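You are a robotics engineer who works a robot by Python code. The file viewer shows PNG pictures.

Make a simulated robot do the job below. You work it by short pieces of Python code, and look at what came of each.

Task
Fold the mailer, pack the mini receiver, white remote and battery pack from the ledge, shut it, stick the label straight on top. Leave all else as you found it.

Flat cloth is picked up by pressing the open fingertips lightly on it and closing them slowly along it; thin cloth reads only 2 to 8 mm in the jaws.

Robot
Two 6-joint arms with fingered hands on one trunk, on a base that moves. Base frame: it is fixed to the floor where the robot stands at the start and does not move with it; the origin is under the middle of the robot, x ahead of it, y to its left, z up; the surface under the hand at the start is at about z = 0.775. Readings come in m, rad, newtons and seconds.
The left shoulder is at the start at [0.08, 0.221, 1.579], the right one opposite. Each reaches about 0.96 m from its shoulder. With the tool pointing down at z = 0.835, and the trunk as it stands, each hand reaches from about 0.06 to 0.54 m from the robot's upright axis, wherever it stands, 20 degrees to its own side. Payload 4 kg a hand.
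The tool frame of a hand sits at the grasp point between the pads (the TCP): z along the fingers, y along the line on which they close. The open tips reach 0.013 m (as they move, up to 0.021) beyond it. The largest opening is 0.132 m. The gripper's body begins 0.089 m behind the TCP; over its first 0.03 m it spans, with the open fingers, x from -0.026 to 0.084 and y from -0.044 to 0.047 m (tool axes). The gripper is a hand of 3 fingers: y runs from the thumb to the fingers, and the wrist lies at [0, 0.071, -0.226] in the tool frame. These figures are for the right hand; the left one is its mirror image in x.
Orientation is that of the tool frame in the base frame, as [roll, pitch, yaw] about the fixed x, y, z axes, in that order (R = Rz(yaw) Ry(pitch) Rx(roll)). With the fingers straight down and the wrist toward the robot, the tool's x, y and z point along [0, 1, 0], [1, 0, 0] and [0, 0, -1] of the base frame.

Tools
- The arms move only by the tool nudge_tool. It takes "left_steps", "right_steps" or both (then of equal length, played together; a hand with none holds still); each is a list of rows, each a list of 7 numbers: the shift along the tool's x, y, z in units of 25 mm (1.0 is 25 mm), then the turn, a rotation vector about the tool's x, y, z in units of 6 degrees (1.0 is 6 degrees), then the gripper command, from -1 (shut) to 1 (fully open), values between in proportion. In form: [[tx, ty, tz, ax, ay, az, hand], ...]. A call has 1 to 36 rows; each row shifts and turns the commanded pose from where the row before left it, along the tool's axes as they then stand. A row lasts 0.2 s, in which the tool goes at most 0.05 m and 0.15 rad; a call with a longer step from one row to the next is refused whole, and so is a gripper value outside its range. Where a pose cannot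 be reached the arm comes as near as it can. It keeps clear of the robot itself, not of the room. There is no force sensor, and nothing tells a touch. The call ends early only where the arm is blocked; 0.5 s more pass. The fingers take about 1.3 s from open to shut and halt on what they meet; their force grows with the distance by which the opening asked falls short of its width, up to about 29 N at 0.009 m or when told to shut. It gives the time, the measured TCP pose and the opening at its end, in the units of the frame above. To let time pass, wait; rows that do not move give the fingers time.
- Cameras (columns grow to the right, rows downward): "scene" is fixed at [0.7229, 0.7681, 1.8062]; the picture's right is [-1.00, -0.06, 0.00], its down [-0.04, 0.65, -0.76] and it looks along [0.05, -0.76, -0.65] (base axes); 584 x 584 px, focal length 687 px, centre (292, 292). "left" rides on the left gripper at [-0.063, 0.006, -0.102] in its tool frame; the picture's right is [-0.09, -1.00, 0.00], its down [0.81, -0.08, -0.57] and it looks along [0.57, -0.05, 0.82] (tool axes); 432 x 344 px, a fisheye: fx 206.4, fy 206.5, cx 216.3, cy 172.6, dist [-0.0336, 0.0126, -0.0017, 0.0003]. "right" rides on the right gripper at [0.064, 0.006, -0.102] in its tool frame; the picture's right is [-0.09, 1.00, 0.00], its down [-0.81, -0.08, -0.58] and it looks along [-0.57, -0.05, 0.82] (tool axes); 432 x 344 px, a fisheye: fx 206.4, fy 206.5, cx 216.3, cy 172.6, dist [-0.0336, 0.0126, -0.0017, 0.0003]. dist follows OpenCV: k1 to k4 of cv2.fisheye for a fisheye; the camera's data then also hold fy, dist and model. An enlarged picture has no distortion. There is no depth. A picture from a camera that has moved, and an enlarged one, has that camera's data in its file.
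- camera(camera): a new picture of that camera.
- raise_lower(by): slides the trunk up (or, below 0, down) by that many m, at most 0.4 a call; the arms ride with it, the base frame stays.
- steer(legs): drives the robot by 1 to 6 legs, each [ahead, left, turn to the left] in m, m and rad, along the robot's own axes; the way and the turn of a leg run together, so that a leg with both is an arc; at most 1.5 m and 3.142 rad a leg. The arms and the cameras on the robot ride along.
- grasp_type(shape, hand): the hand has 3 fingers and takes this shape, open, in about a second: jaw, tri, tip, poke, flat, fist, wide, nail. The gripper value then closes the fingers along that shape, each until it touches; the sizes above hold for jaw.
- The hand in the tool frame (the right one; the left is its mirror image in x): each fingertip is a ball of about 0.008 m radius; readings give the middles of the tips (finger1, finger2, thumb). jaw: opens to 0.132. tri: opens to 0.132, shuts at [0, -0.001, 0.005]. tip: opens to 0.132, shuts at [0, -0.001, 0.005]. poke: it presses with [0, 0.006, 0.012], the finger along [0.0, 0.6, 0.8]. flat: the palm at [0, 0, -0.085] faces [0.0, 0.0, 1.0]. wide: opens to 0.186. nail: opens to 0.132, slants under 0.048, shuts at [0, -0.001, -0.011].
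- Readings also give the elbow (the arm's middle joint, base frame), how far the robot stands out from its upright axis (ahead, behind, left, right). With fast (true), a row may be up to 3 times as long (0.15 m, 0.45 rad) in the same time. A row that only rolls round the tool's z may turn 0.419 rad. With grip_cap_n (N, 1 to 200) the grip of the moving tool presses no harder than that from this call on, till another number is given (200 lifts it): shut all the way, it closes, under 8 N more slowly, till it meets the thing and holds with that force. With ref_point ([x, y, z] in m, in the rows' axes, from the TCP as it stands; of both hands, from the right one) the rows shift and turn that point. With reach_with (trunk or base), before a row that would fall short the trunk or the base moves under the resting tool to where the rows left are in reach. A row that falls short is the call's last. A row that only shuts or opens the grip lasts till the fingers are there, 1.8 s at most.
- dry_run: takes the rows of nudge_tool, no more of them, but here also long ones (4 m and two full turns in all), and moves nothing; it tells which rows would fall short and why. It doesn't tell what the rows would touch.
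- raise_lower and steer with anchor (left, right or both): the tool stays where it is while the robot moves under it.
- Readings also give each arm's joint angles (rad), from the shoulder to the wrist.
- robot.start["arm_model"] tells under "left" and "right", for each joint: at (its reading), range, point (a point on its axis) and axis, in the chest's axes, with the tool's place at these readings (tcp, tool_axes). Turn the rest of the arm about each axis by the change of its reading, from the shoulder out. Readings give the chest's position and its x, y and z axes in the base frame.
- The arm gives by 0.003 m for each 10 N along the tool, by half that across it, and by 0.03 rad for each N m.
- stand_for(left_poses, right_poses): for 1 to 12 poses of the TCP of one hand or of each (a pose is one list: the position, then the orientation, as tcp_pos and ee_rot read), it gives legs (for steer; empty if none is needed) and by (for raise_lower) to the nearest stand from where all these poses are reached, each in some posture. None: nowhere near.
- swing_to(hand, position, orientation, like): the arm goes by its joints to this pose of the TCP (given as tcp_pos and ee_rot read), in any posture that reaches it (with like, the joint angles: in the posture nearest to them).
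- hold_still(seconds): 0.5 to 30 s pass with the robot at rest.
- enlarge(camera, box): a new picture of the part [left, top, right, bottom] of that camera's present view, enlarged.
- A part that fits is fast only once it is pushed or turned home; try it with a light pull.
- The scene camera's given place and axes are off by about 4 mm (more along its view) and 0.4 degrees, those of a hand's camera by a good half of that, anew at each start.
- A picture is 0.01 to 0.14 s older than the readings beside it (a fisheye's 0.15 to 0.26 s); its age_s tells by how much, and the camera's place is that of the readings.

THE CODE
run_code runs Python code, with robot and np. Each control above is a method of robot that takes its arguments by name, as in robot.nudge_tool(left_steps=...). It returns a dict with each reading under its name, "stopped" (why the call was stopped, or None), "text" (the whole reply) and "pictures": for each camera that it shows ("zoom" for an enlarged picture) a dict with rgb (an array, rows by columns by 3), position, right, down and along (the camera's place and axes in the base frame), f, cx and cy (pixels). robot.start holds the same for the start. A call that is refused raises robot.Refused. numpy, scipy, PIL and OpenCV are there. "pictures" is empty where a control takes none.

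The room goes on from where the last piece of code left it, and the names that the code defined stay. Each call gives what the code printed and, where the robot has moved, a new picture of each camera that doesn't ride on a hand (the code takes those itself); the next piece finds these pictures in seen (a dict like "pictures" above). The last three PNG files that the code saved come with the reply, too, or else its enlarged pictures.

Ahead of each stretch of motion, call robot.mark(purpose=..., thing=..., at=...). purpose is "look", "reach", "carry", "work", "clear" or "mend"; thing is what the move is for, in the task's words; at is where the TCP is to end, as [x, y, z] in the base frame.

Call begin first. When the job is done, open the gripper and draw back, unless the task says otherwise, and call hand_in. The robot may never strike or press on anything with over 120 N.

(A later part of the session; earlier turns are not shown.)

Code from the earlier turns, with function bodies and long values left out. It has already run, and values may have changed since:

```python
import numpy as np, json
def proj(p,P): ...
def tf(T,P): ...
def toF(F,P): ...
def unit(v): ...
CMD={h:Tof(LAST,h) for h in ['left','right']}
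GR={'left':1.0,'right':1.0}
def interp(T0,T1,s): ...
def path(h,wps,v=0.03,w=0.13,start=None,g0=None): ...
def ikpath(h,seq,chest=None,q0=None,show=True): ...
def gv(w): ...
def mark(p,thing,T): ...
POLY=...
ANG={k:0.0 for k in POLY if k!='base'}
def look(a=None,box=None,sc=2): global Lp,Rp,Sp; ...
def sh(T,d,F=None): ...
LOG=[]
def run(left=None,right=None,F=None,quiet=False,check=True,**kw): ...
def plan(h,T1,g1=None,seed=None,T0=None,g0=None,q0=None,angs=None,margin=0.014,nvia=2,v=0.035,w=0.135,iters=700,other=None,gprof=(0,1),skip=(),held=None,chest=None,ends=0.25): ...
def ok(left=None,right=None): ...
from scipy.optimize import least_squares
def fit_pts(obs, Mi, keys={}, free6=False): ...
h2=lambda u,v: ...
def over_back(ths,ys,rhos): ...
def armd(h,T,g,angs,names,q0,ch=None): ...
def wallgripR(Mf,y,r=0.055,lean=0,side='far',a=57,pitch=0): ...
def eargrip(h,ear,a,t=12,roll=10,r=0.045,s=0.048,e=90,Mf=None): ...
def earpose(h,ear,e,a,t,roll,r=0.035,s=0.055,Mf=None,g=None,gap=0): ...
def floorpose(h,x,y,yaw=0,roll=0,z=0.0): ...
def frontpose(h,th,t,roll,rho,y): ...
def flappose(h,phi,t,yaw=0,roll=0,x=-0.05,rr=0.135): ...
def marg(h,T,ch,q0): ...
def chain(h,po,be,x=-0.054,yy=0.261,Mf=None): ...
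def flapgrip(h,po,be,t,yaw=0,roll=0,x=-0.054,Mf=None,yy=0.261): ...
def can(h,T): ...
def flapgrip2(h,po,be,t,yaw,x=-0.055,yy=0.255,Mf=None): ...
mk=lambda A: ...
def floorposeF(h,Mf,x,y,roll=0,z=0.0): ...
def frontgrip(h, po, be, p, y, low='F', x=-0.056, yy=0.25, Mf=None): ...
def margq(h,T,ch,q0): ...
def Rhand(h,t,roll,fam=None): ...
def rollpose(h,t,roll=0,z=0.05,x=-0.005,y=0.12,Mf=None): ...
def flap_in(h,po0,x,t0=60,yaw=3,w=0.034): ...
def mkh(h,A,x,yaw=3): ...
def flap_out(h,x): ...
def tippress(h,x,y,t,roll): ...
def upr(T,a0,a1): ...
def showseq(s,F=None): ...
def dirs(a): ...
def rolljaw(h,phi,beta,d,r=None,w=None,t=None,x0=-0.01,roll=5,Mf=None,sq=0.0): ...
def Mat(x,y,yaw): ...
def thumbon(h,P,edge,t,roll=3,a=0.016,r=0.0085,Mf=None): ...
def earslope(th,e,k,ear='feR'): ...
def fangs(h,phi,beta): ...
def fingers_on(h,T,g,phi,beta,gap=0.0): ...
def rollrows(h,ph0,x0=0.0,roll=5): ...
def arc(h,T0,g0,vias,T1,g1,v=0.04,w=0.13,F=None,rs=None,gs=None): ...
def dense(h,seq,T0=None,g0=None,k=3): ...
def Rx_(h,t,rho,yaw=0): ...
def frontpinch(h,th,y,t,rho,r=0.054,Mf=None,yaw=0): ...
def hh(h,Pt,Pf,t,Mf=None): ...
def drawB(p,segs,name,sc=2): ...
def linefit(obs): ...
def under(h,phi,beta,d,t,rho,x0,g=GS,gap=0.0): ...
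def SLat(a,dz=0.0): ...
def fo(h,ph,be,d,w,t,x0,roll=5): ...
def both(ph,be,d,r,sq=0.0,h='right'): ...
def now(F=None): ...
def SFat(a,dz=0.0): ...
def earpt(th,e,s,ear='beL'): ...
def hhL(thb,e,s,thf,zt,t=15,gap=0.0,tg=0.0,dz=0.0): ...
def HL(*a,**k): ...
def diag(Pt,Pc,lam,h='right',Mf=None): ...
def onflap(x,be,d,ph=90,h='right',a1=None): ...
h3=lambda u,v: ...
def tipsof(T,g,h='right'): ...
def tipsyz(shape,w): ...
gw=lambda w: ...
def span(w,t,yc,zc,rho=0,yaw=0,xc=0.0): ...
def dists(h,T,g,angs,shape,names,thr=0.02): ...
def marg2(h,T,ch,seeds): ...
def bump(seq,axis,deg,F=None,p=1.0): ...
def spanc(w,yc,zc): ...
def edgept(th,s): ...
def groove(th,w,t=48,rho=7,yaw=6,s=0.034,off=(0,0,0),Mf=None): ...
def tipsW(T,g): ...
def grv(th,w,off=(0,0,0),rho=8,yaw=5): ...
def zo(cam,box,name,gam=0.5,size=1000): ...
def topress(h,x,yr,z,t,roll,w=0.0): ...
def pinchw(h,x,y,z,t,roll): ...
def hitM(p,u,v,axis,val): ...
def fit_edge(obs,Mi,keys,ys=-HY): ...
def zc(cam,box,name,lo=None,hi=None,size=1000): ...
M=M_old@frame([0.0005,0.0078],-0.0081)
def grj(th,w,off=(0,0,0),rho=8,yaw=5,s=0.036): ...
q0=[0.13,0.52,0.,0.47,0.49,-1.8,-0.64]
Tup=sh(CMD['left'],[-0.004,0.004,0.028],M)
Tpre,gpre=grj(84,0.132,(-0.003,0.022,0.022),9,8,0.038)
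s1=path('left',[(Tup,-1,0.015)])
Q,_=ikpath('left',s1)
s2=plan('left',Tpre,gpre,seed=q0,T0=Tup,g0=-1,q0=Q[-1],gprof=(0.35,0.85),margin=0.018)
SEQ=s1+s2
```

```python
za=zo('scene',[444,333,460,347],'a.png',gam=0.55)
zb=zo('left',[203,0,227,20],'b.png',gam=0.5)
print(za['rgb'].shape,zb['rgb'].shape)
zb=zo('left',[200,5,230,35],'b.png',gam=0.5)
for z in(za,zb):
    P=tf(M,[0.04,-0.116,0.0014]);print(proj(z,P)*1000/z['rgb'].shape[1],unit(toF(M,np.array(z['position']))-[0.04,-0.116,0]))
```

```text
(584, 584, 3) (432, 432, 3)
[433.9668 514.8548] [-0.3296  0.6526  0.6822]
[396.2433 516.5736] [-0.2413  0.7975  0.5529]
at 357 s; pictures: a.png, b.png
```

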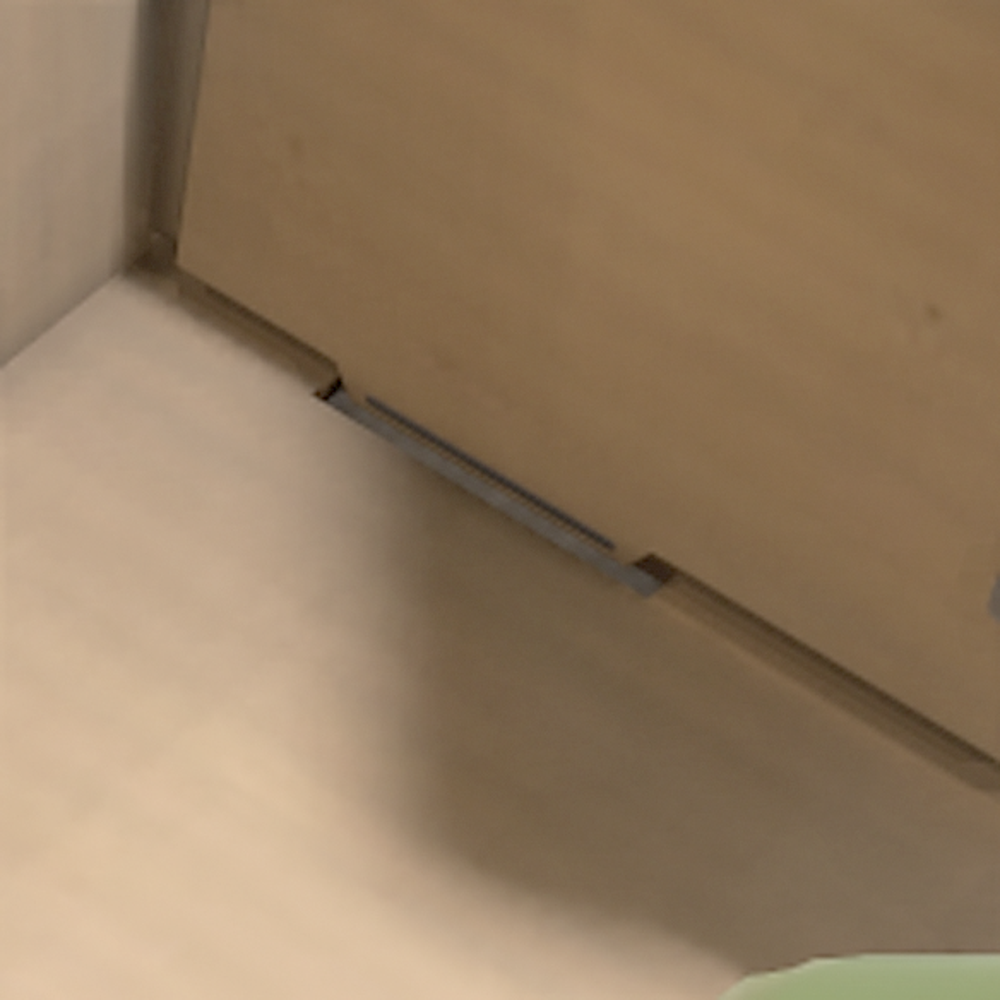

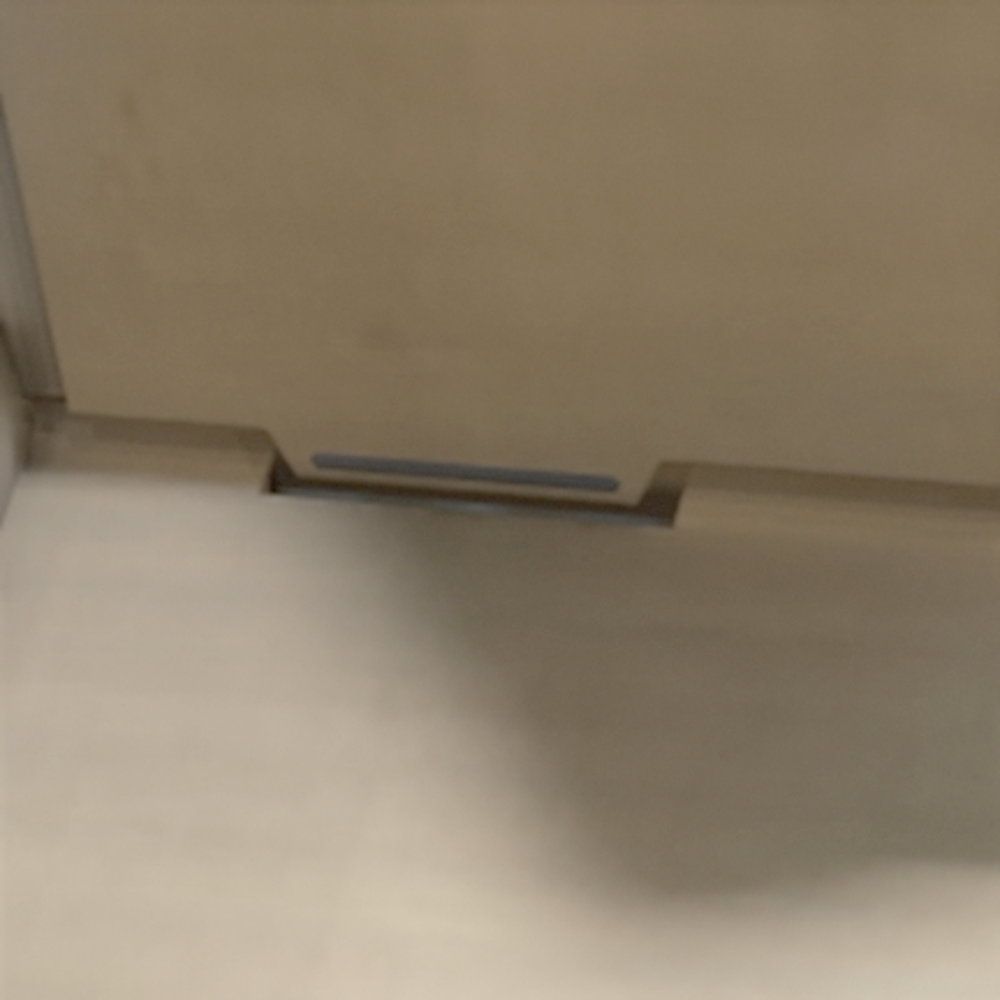

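```python
def px(z,u,v): s=z['rgb'].shape[1]/1000;return np.array([u*s,v*s])
data={'s':(za,dict(n0=(314,398),n1=(648,597),c0=(367,398),c1=(613,547),f1=(674,573))),
      'l':(zb,dict(n0=(259,492),n1=(674,528),c0=(313,459),c1=(619,485),f1=(686,484),t0=(296,476),t1=(637,506),r0=(270,431),r1=(660,461)))}
def onplane(z,uv,zp):
    def f(x): return proj(z,tf(M,[x[0],x[1],zp]))-px(z,*uv)
    return least_squares(f,[0.04,-0.116],x_scale=1e-3).x
for k,(z,d) in data.items():
    n0,n1,f1=[onplane(z,d[q],0.0014) for q in('n0','n1','f1')]
    print(k,'near edge',(n0*1000).round(1),(n1*1000).round(1),'far',(f1*1000).round(1))
    mid=(n0+n1)/2
    for zp in (0.0014,0.0024,0.0034,0.0044,0.0054):
        c=(onplane(z,d['c0'],zp)+onplane(z,d['c1'],zp))/2
        s='  h=%.1f stripe dx,dy'%((zp-0.0014)*1000)+str(((c-mid)*1000).round(2))
        if 't0' in d:
            t=(onplane(z,d['t0'],zp-0.0014)+onplane(z,d['t1'],zp-0.0014))/2;s+=' tip'+str(((t-mid)*1000).round(2))
        print(s)
```

```text
s near edge [  54.3 -120.5] [  22.8 -119.9] far [  22.8 -123.5]
  h=0.0 stripe dx,dy[ 1.05 -2.84]
  h=1.0 stripe dx,dy[ 0.57 -1.88]
  h=2.0 stripe dx,dy[ 0.08 -0.91]
  h=3.0 stripe dx,dy[-0.4   0.05]
  h=4.0 stripe dx,dy[-0.88  1.02]
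l near edge [  50.9 -117.6] [  19.  -116.5] far [  18.9 -120.7]
  h=0.0 stripe dx,dy[ 0.75 -3.65] tip[ 0.92 -3.88]
  h=1.0 stripe dx,dy[ 0.33 -2.17] tip[ 0.51 -2.41]
  h=2.0 stripe dx,dy[-0.09 -0.69] tip[ 0.09 -0.94]
  h=3.0 stripe dx,dy[-0.51  0.78] tip[-0.32  0.53]
  h=4.0 stripe dx,dy[-0.93  2.26] tip[-0.74  1.99]
at 357 s; pictures: none, as the robot has not moved
```

```python
Ta,ga=grj(84,0.132,(-0.002,0.019,0.006),9,8.5,0.038);Tb,gb=grj(84,0.132,(0,0,0),8.5,9,0.038)
sA=path('left',[(Ta,ga,0.01),(Tb,gb,0.007)])
for T,g in sA: print((toF(M,T[:3,3])*1000).round(),list(dists('left',T,g,None,'jaw',list(POLY)).items())[:4])
ikpath('left',sA)
if ok(left=sA):
    mark('reach','mailer',Tb)
    run(left=sA,F=M,grip_cap_n=10)
    look(dict(beL=88),[340,290,520,470])
```

```text
[-30. 138.  74.] [('ftipA-beL', 4), ('ftipB-beL', 11), ('ttip-front', 12), ('ttip-feL', 12)]
[-30. 137.  66.] [('ftipA-beL', 3), ('ftipB-beL', 4), ('nailB-beL', 7), ('f2A-beL', 9)]
[-29. 130.  64.] [('ftipA-beL', -3), ('f2A-beL', 3), ('nailB-beL', 5), ('nailA-beL', 6)]
[-28. 124.  62.] [('ftipA-beL', -8), ('f2A-beL', -3), ('nailA-beL', 1), ('nailB-beL', 8)]
[-28. 117.  61.] [('f2A-beL', -8), ('ftipA-beL', -7), ('nailA-beL', 0), ('t2-front', 7)]
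left 5 rows; max err 0.0000 margins [1.67 1.57 0.4  2.35 0.09 2.36] maxstep 0.06 q_end [ 0.16  0.44  0.    0.63  0.51 -1.85 -0.6 ]
['every row is in reach']
left tcp [-0.0277  0.1155  0.0643] meas-cmd(mm) [ 0.1 -1.5  3.7] ang 0.31 w 0.1318 tips [[0.0461, 0.1157, 0.081], [0.0449, 0.1316, 0.0634], [-0.1002, 0.1005, 0.0506]]
right tcp [-0.0332 -0.1226  0.0292] meas-cmd(mm) [ 0.6 -1.1  1.6] ang 0.27 w 0.012 tips [[-0.0453, -0.1084, 0.0277], [-0.0212, -0.1096, 0.032], [-0.0321, -0.1308, 0.0235]]
stopped None clock 358.2
chest tilt [-0.002  -0.0003]
at 358 s; pictures: scene, s.png, l.png, r.png
```

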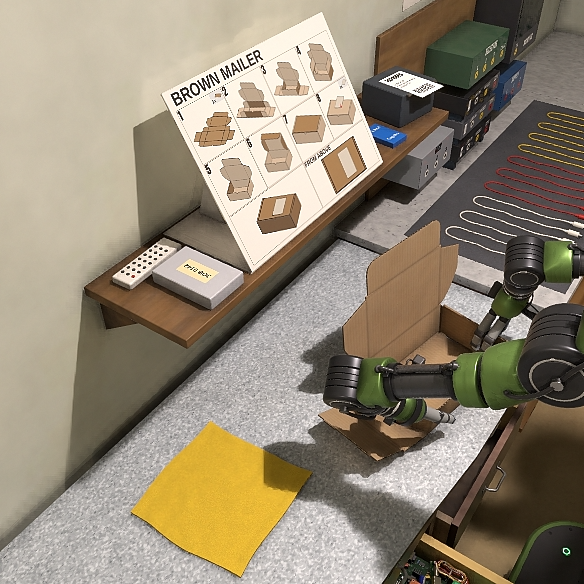

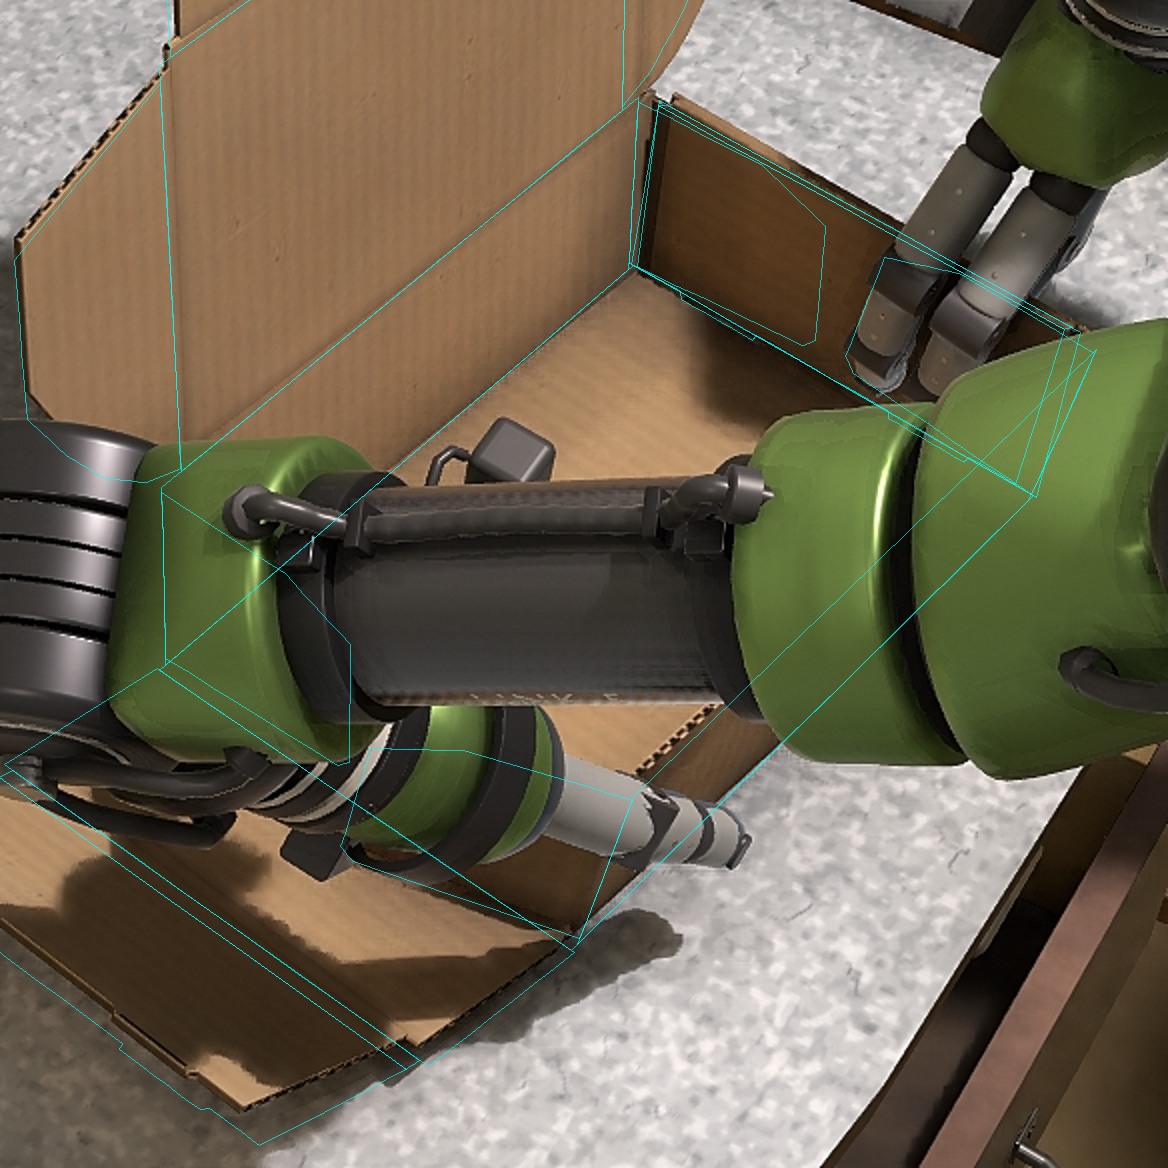

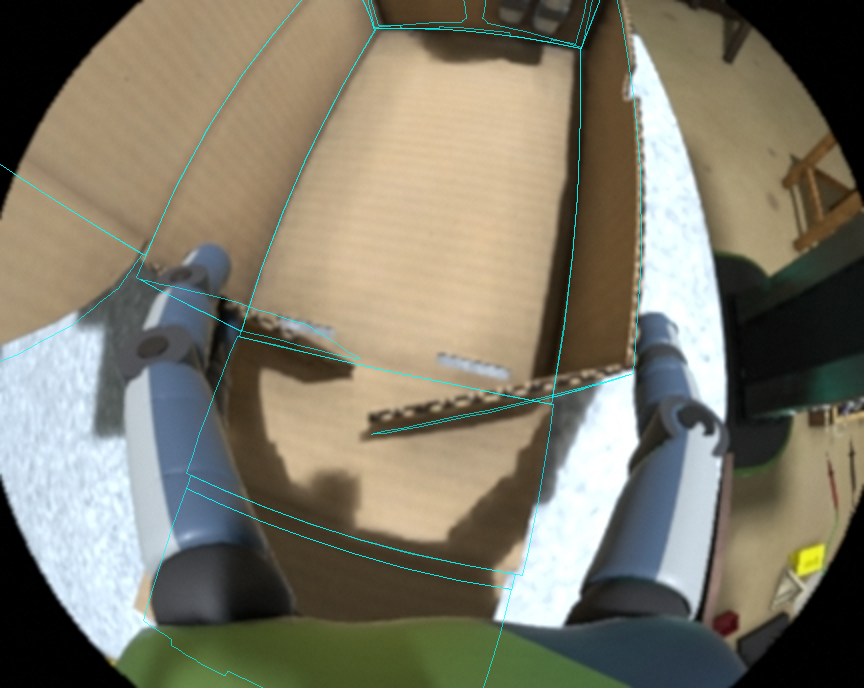

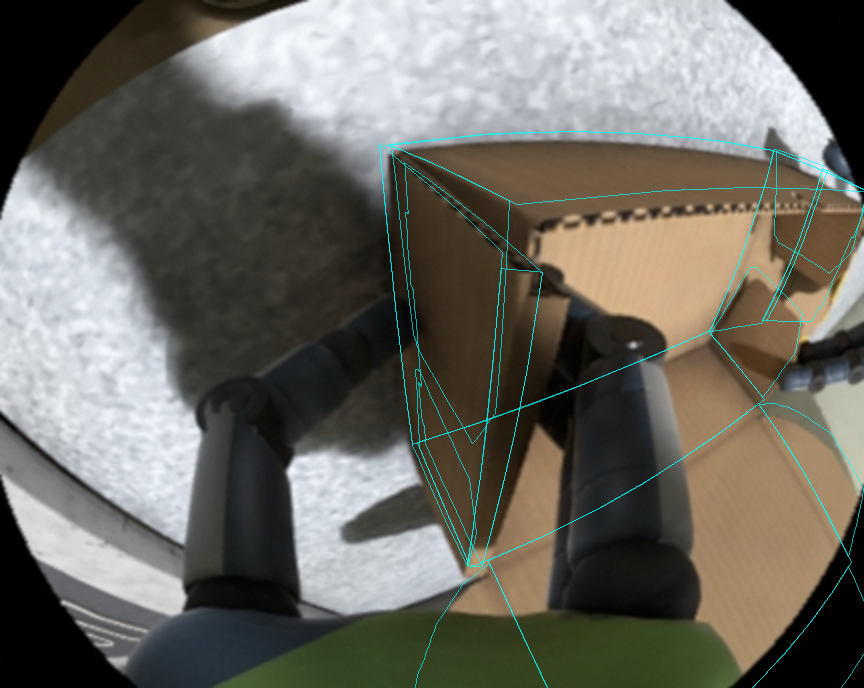

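```python
st=[(85,0.128,-0.002),(86.5,0.124,-0.0035),(88,0.120,-0.005),(89.5,0.116,-0.006),(91,0.112,-0.007),(91,0.108,-0.007)]
wp=[grj(th,w,(0,0,dz),8.5,9,0.038-0.002*(th-84)/7) for th,w,dz in st]
sL=[];T0,g0=CMD['left'],GR['left']
for T,g in wp:
    sL+=[(interp(T0,T,0.5),g),(T,g)];T0=T
ikpath('left',sL)
sR=[(CMD['right'],gv(0.017))]*len(sL)
if ok(left=sL):
    mark('work','mailer',sL[-1][0])
    run(left=sL,right=sR,F=M,grip_cap_n=13)
    look(dict(beL=88,front=90,back=90),[340,290,520,470])
```

```text
left 12 rows; max err 0.0000 margins [1.71 1.6  0.21 2.35 0.17 2.35] maxstep 0.02 q_end [ 0.16  0.52  0.    0.44  0.5  -1.76 -0.65]
['every row is in reach']
left tcp [-0.0226  0.1157  0.056 ] meas-cmd(mm) [-0.  -3.1  4.8] ang 0.79 w 0.1109 tips [[0.0353, 0.1117, 0.0692], [0.0412, 0.1309, 0.0538], [-0.0786, 0.1021, 0.0429]]
right tcp [-0.0343 -0.1228  0.0287] meas-cmd(mm) [-0.6 -1.2  1.1] ang 0.28 w 0.0164 tips [[-0.0466, -0.1058, 0.0288], [-0.0233, -0.1067, 0.0307], [-0.0326, -0.133, 0.0215]]
stopped None clock 361.1
chest tilt [0. 0.]
at 361 s; pictures: scene, s.png, l.png, r.png
```

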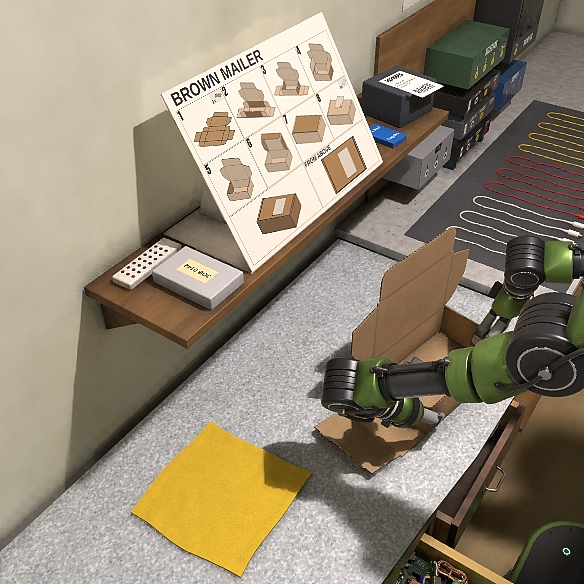

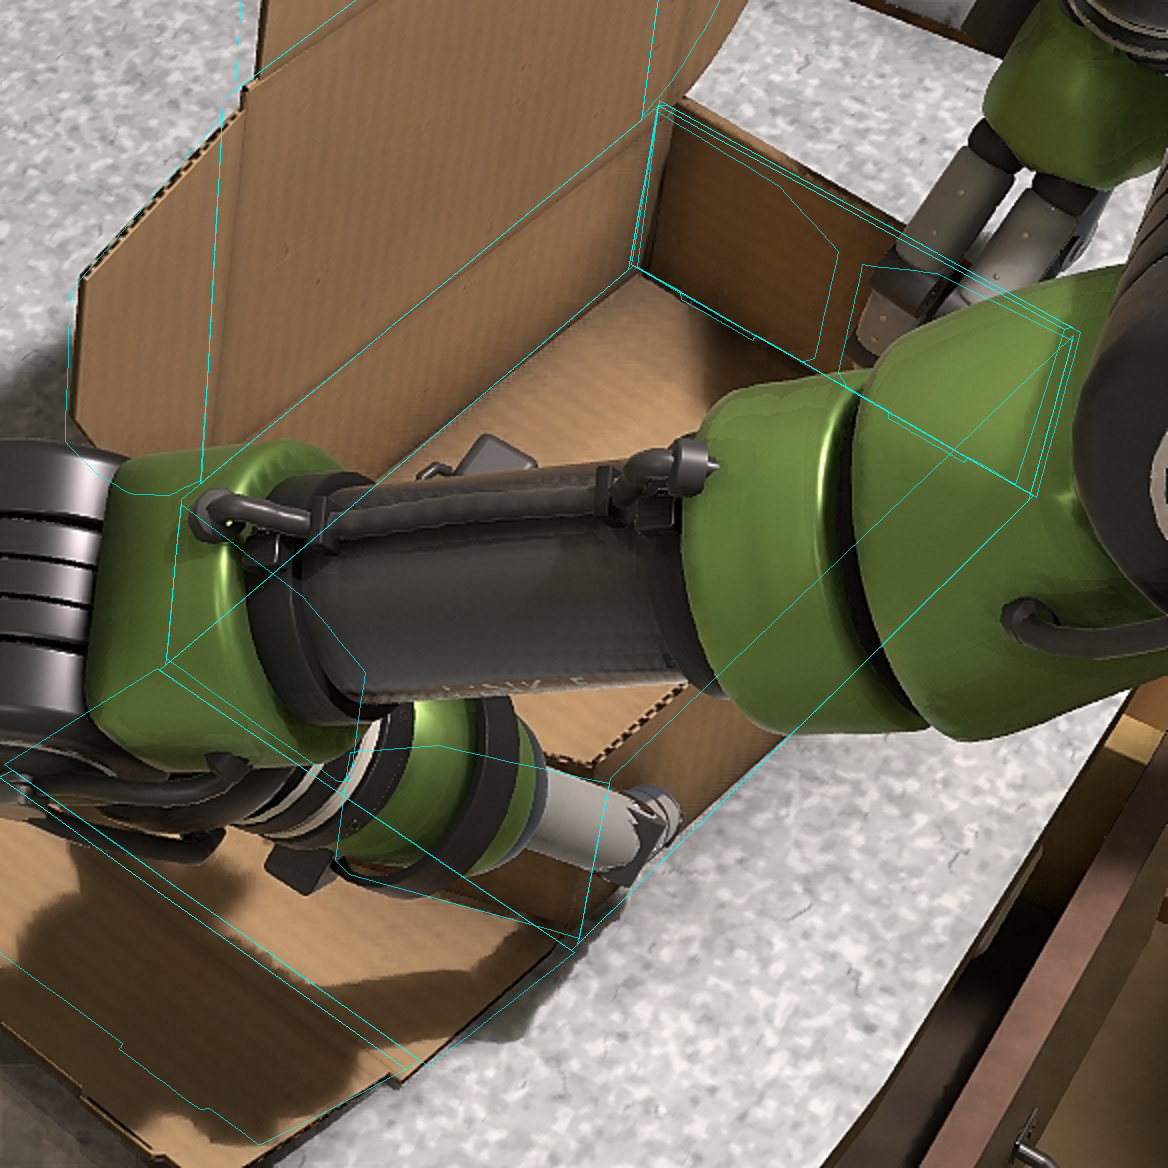

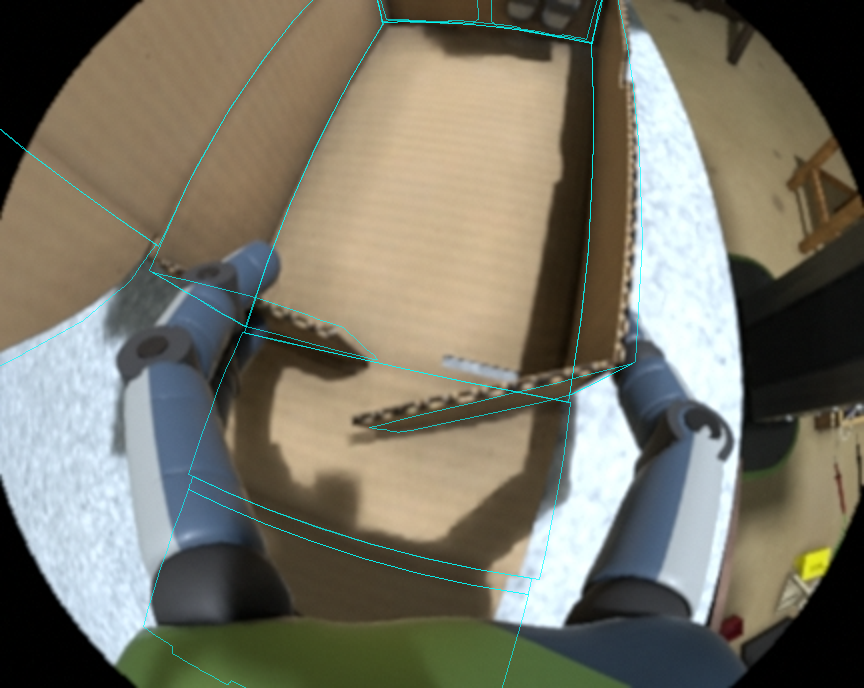

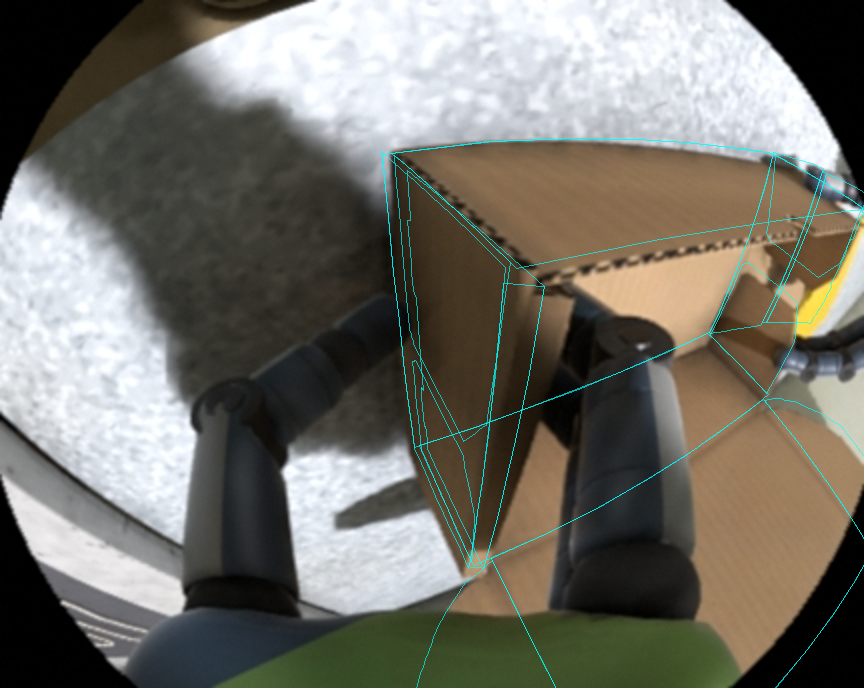

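```python
za=zo('scene',[436,326,470,360],'a.png',gam=0.55)
zb=zo('left',[185,0,295,60],'b.png',gam=0.5)
z2=zo('right',[200,80,320,200],'c.png',gam=0.4)
```

```text
at 361 s; pictures: a.png, b.png, c.png
```

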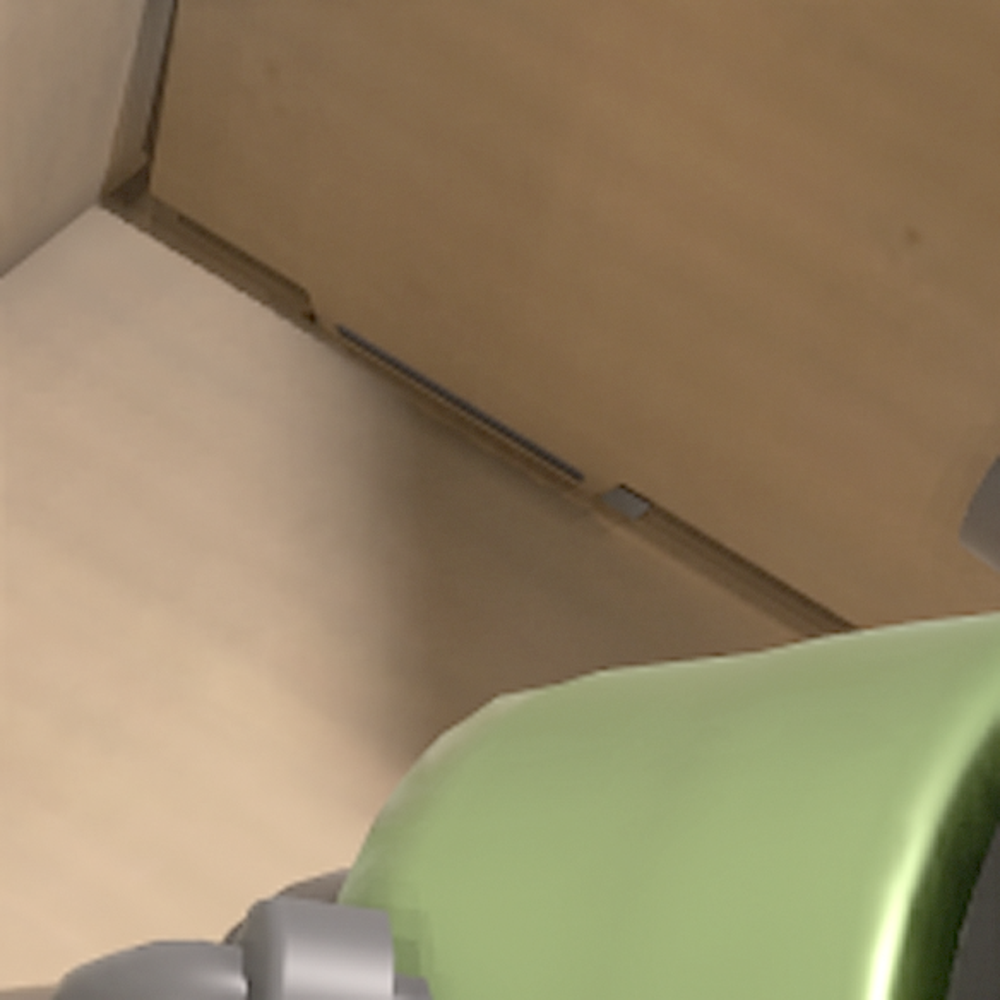

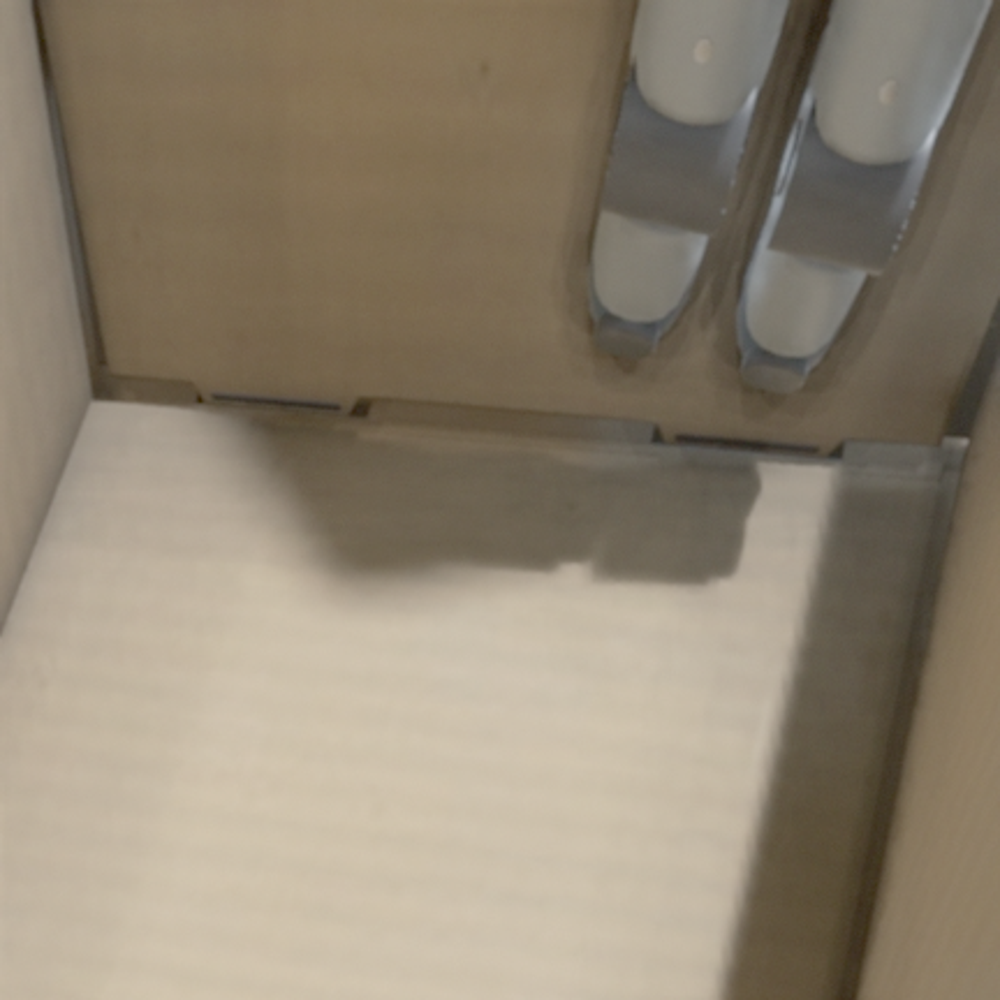

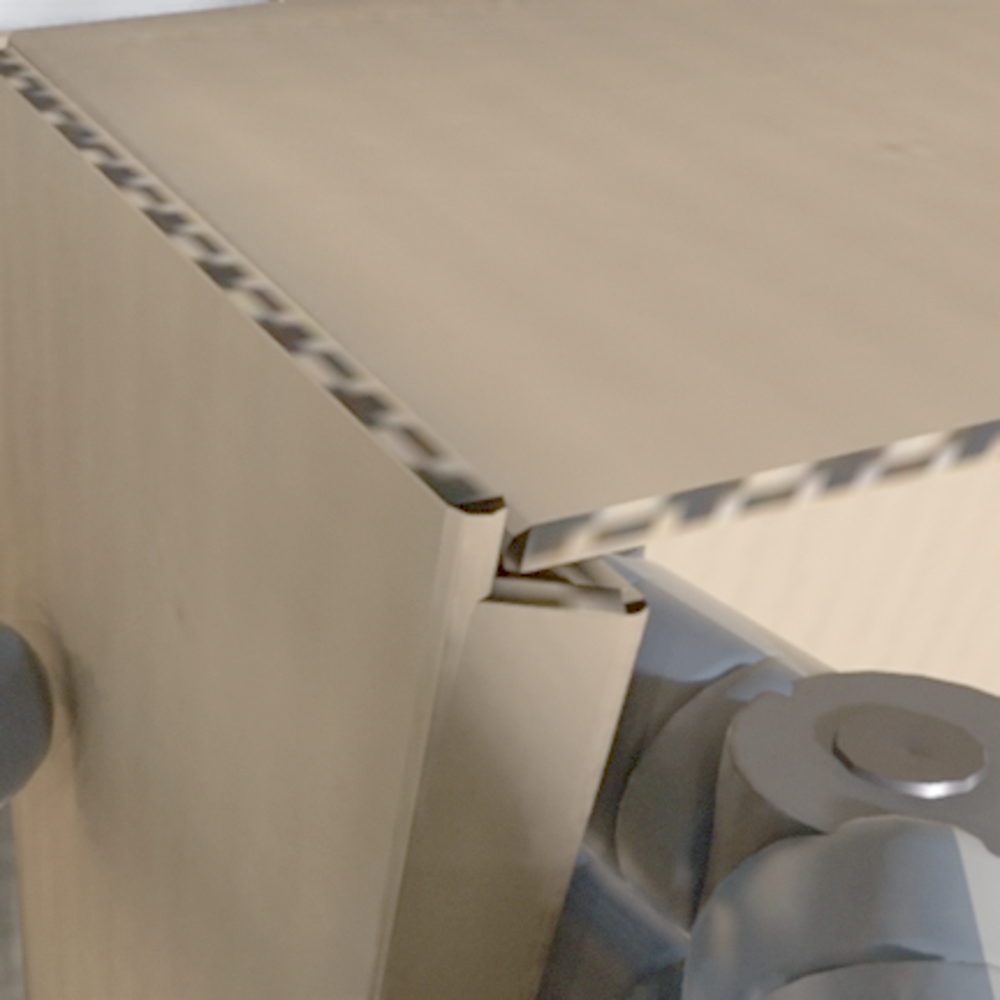

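```python
mark('work','mailer',CMD['right'])
run(right=[(CMD['right'],gv(0.012)),(CMD['right'],-1)],F=M,grip_cap_n=12)
za=zo('scene',[436,326,470,360],'a.png',gam=0.55)
z2=zo('right',[200,80,320,200],'b.png',gam=0.4)
Tpress=[cm['left'] for cm,r in LOG if abs(r['clock']-352.0)<0.06][0]
print(toF(M,Tpress[:3,3]))
```

```text
left tcp [-0.0214  0.1173  0.0532] meas-cmd(mm) [ 1.1 -1.6  2. ] ang 0.74 w 0.1081 tips [[0.036, 0.1145, 0.0677], [0.0423, 0.1324, 0.051], [-0.0795, 0.1038, 0.0402]]
right tcp [-0.034  -0.1227  0.0287] meas-cmd(mm) [-0.3 -1.1  1.1] ang 0.32 w 0.0112 tips [[-0.0457, -0.1081, 0.0271], [-0.0214, -0.1085, 0.0302], [-0.0334, -0.1301, 0.0236]]
stopped None clock 362.4
chest tilt [-0.0007 -0.0003]
[ 0.0209 -0.1044  0.0743]
at 362 s; pictures: scene, a.png, b.png
```

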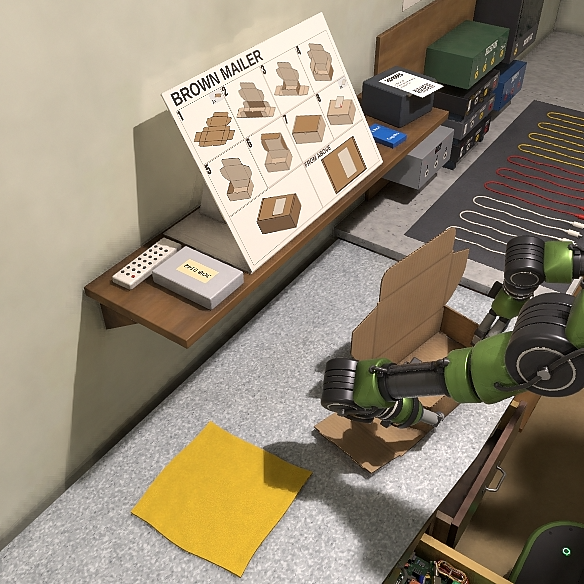

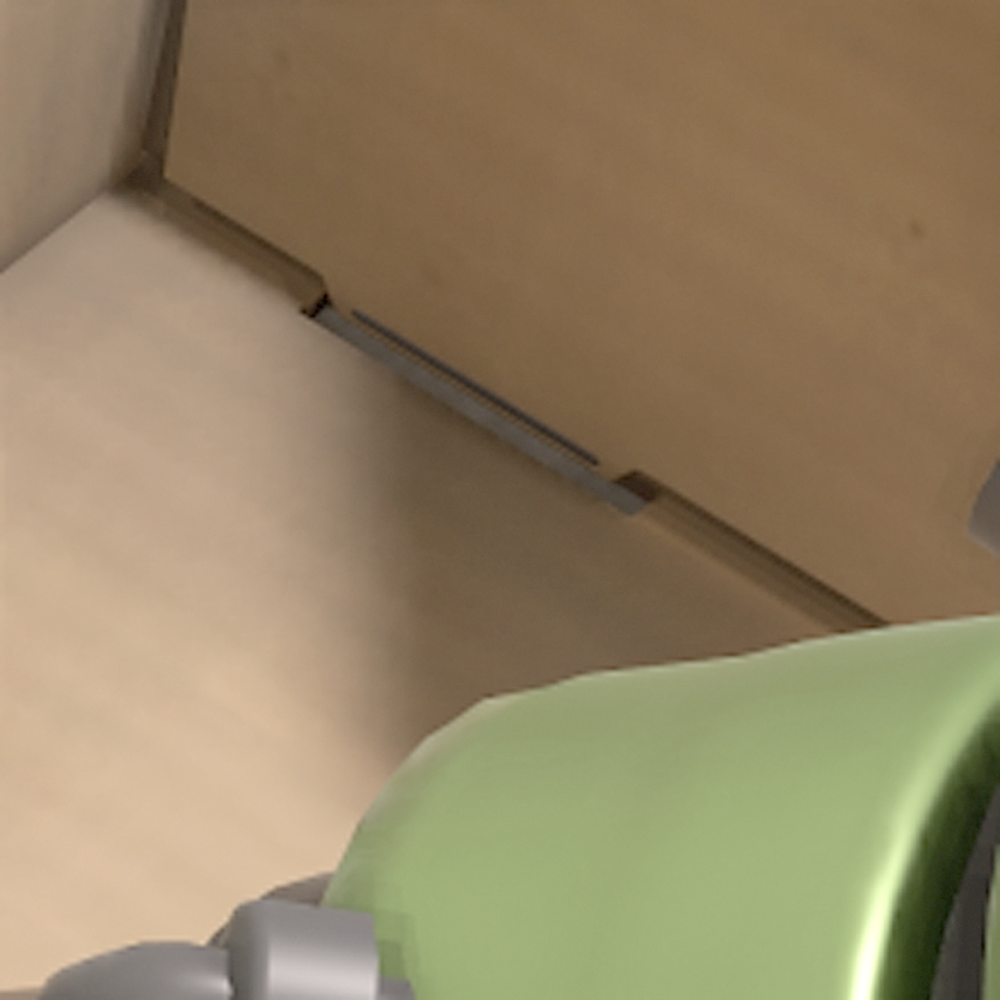

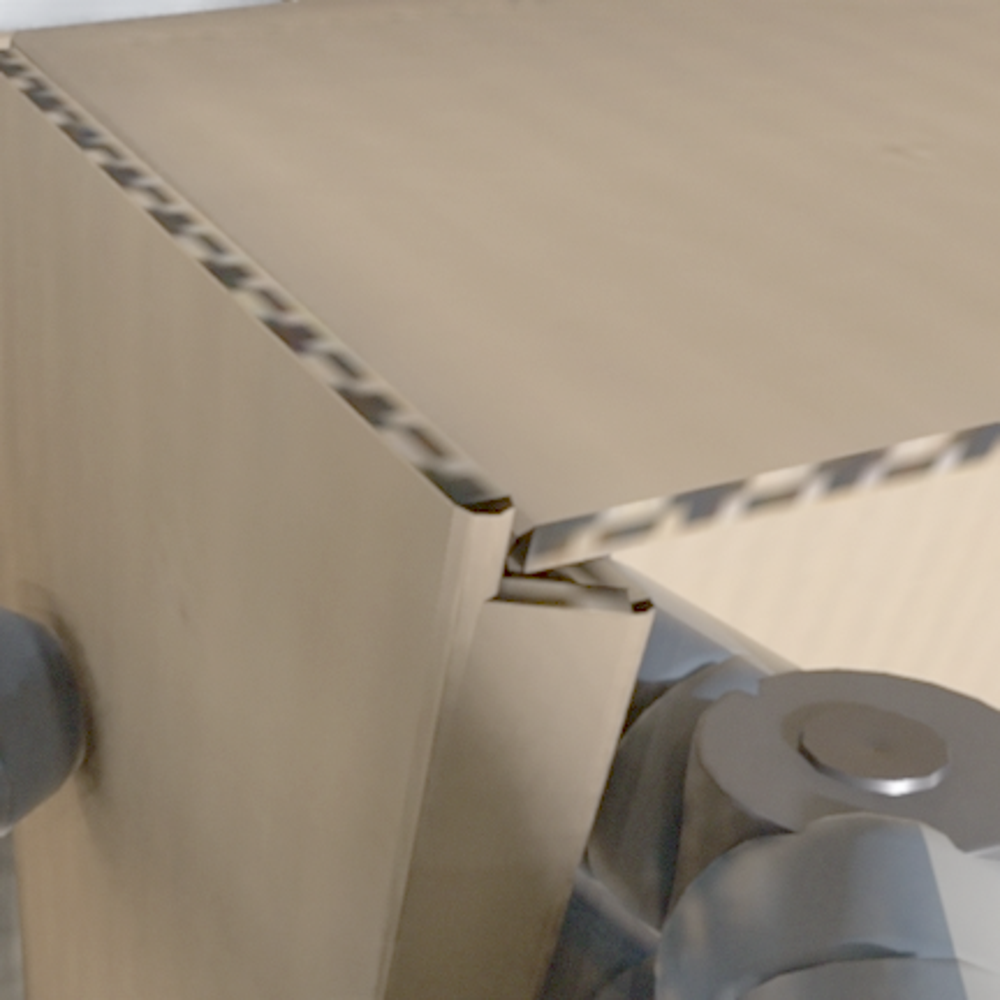

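```python
ANG.update(front=91,back=91.5,outL=4,lid=-1.5,feL=66,beL=75)
Tup=sh(CMD['left'],[-0.004,0.006,0.032],M)
Tab=sh(Tpress,[0,0.0005,0.026],M)
s1=[(sh(CMD['left'],[-0.002,0.001,0.006],M),gv(0.118))]+path('left',[(Tup,gv(0.126),0.015)],start=sh(CMD['left'],[-0.002,0.001,0.006],M),g0=gv(0.118))
Q,_=ikpath('left',s1)
s2=plan('left',Tab,-1,seed=[-0.46,0.19,0.,1.25,0.03,-1.16,-1.28],T0=Tup,g0=gv(0.126),q0=Q[-1],gprof=(0.2,0.7),margin=0.018)
SEQ=s1+s2
for T,g in SEQ: print((toF(M,T[:3,3])*1000).round(),round(g,2),list(dists('left',T,g,None,'jaw',list(POLY)).items())[:2])
ok(left=SEQ)
```

```text
left 3 rows; max err 0.0000 margins [1.7  1.55 0.27 2.34 0.07 2.36] maxstep 0.15 q_end [ 0.17  0.4   0.    0.76  0.52 -1.93 -0.56]
plan left len 0.269 viol 0.0000 lim 0.000 mind [14, 15, 16, 17, 18, 18, 18, 18, 19, 21, 23, 22, 20, 19, 20, 23, 30, 37, 40, 35, 31, 26, 21, 18, 14, 11]
[-25. 120.  57.] 0.79 [('ftipA-beL', -4), ('nailA-beL', 1)]
[-26. 122.  70.] 0.85 [('ftipA-beL', -1), ('nailA-beL', 4)]
[-27. 125.  83.] 0.91 [('ftipA-beL', 9), ('ttip-front', 13)]
[-29. 110.  90.] 0.91 [('ttip-front', 15), ('ftipA-beL', 18)]
[-32.  97.  98.] 0.91 [('ttip-front', 16)]
[-35.  84. 107.] 0.91 [('ttip-front', 17)]
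[-39.  73. 117.] 0.91 [('ttip-front', 18)]
[-42.  60. 128.] 0.71 [('ttip-front', 18)]
[-43.  41. 138.] 0.33 [('nail-front', 19)]
[-32.  15. 137.] -0.1 []
[-20.  -5. 133.] -0.41 [('t1-front', 19)]
[ -8. -22. 128.] -0.68 []
[  2. -36. 125.] -0.92 []
[  9. -49. 121.] -1.0 []
[ 14. -60. 117.] -1.0 []
[ 17. -70. 113.] -1.0 []
[ 19. -79. 110.] -1.0 []
[ 20. -88. 106.] -1.0 []
[ 20. -96. 103.] -1.0 [('nailB-spR', 18), ('nailB-inR', 18)]
[  21. -104.  100.] -1 [('nail-spR', 11), ('nail-inR', 11)]
['every row is in reach']
at 362 s; pictures: scene
```

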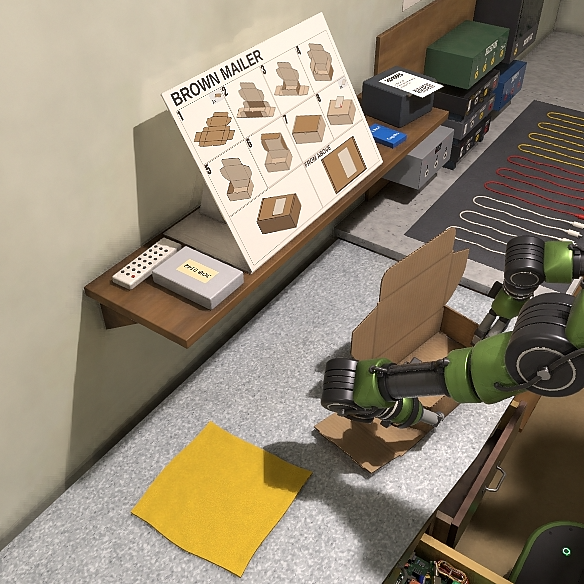

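```python
mark('reach','mailer',Tab)
run(left=SEQ,F=M,grip_cap_n=25)
za=zo('scene',[436,326,470,360],'a.png',gam=0.55)
z2=zo('right',[200,80,340,340],'b.png',gam=0.4)
z1=zo('scene',[340,290,520,470],'c.png',gam=0.7)
```

```text
left tcp [ 0.022  -0.1072  0.1018] meas-cmd(mm) [ 1.1 -3.3  1.5] ang 0.27 w 0.0 tips [[0.0102, -0.1121, 0.0992], [0.0335, -0.1116, 0.1043], [0.0225, -0.1073, 0.1006]]
right tcp [-0.034  -0.124   0.0295] meas-cmd(mm) [-0.3 -2.5  1.9] ang 0.32 w 0.0103 tips [[-0.0457, -0.1096, 0.028], [-0.0222, -0.1108, 0.031], [-0.0335, -0.1314, 0.0244]]
stopped None clock 367.8
chest tilt [-0.0018  0.0002]
at 368 s; pictures: scene, a.png, b.png, c.png
```

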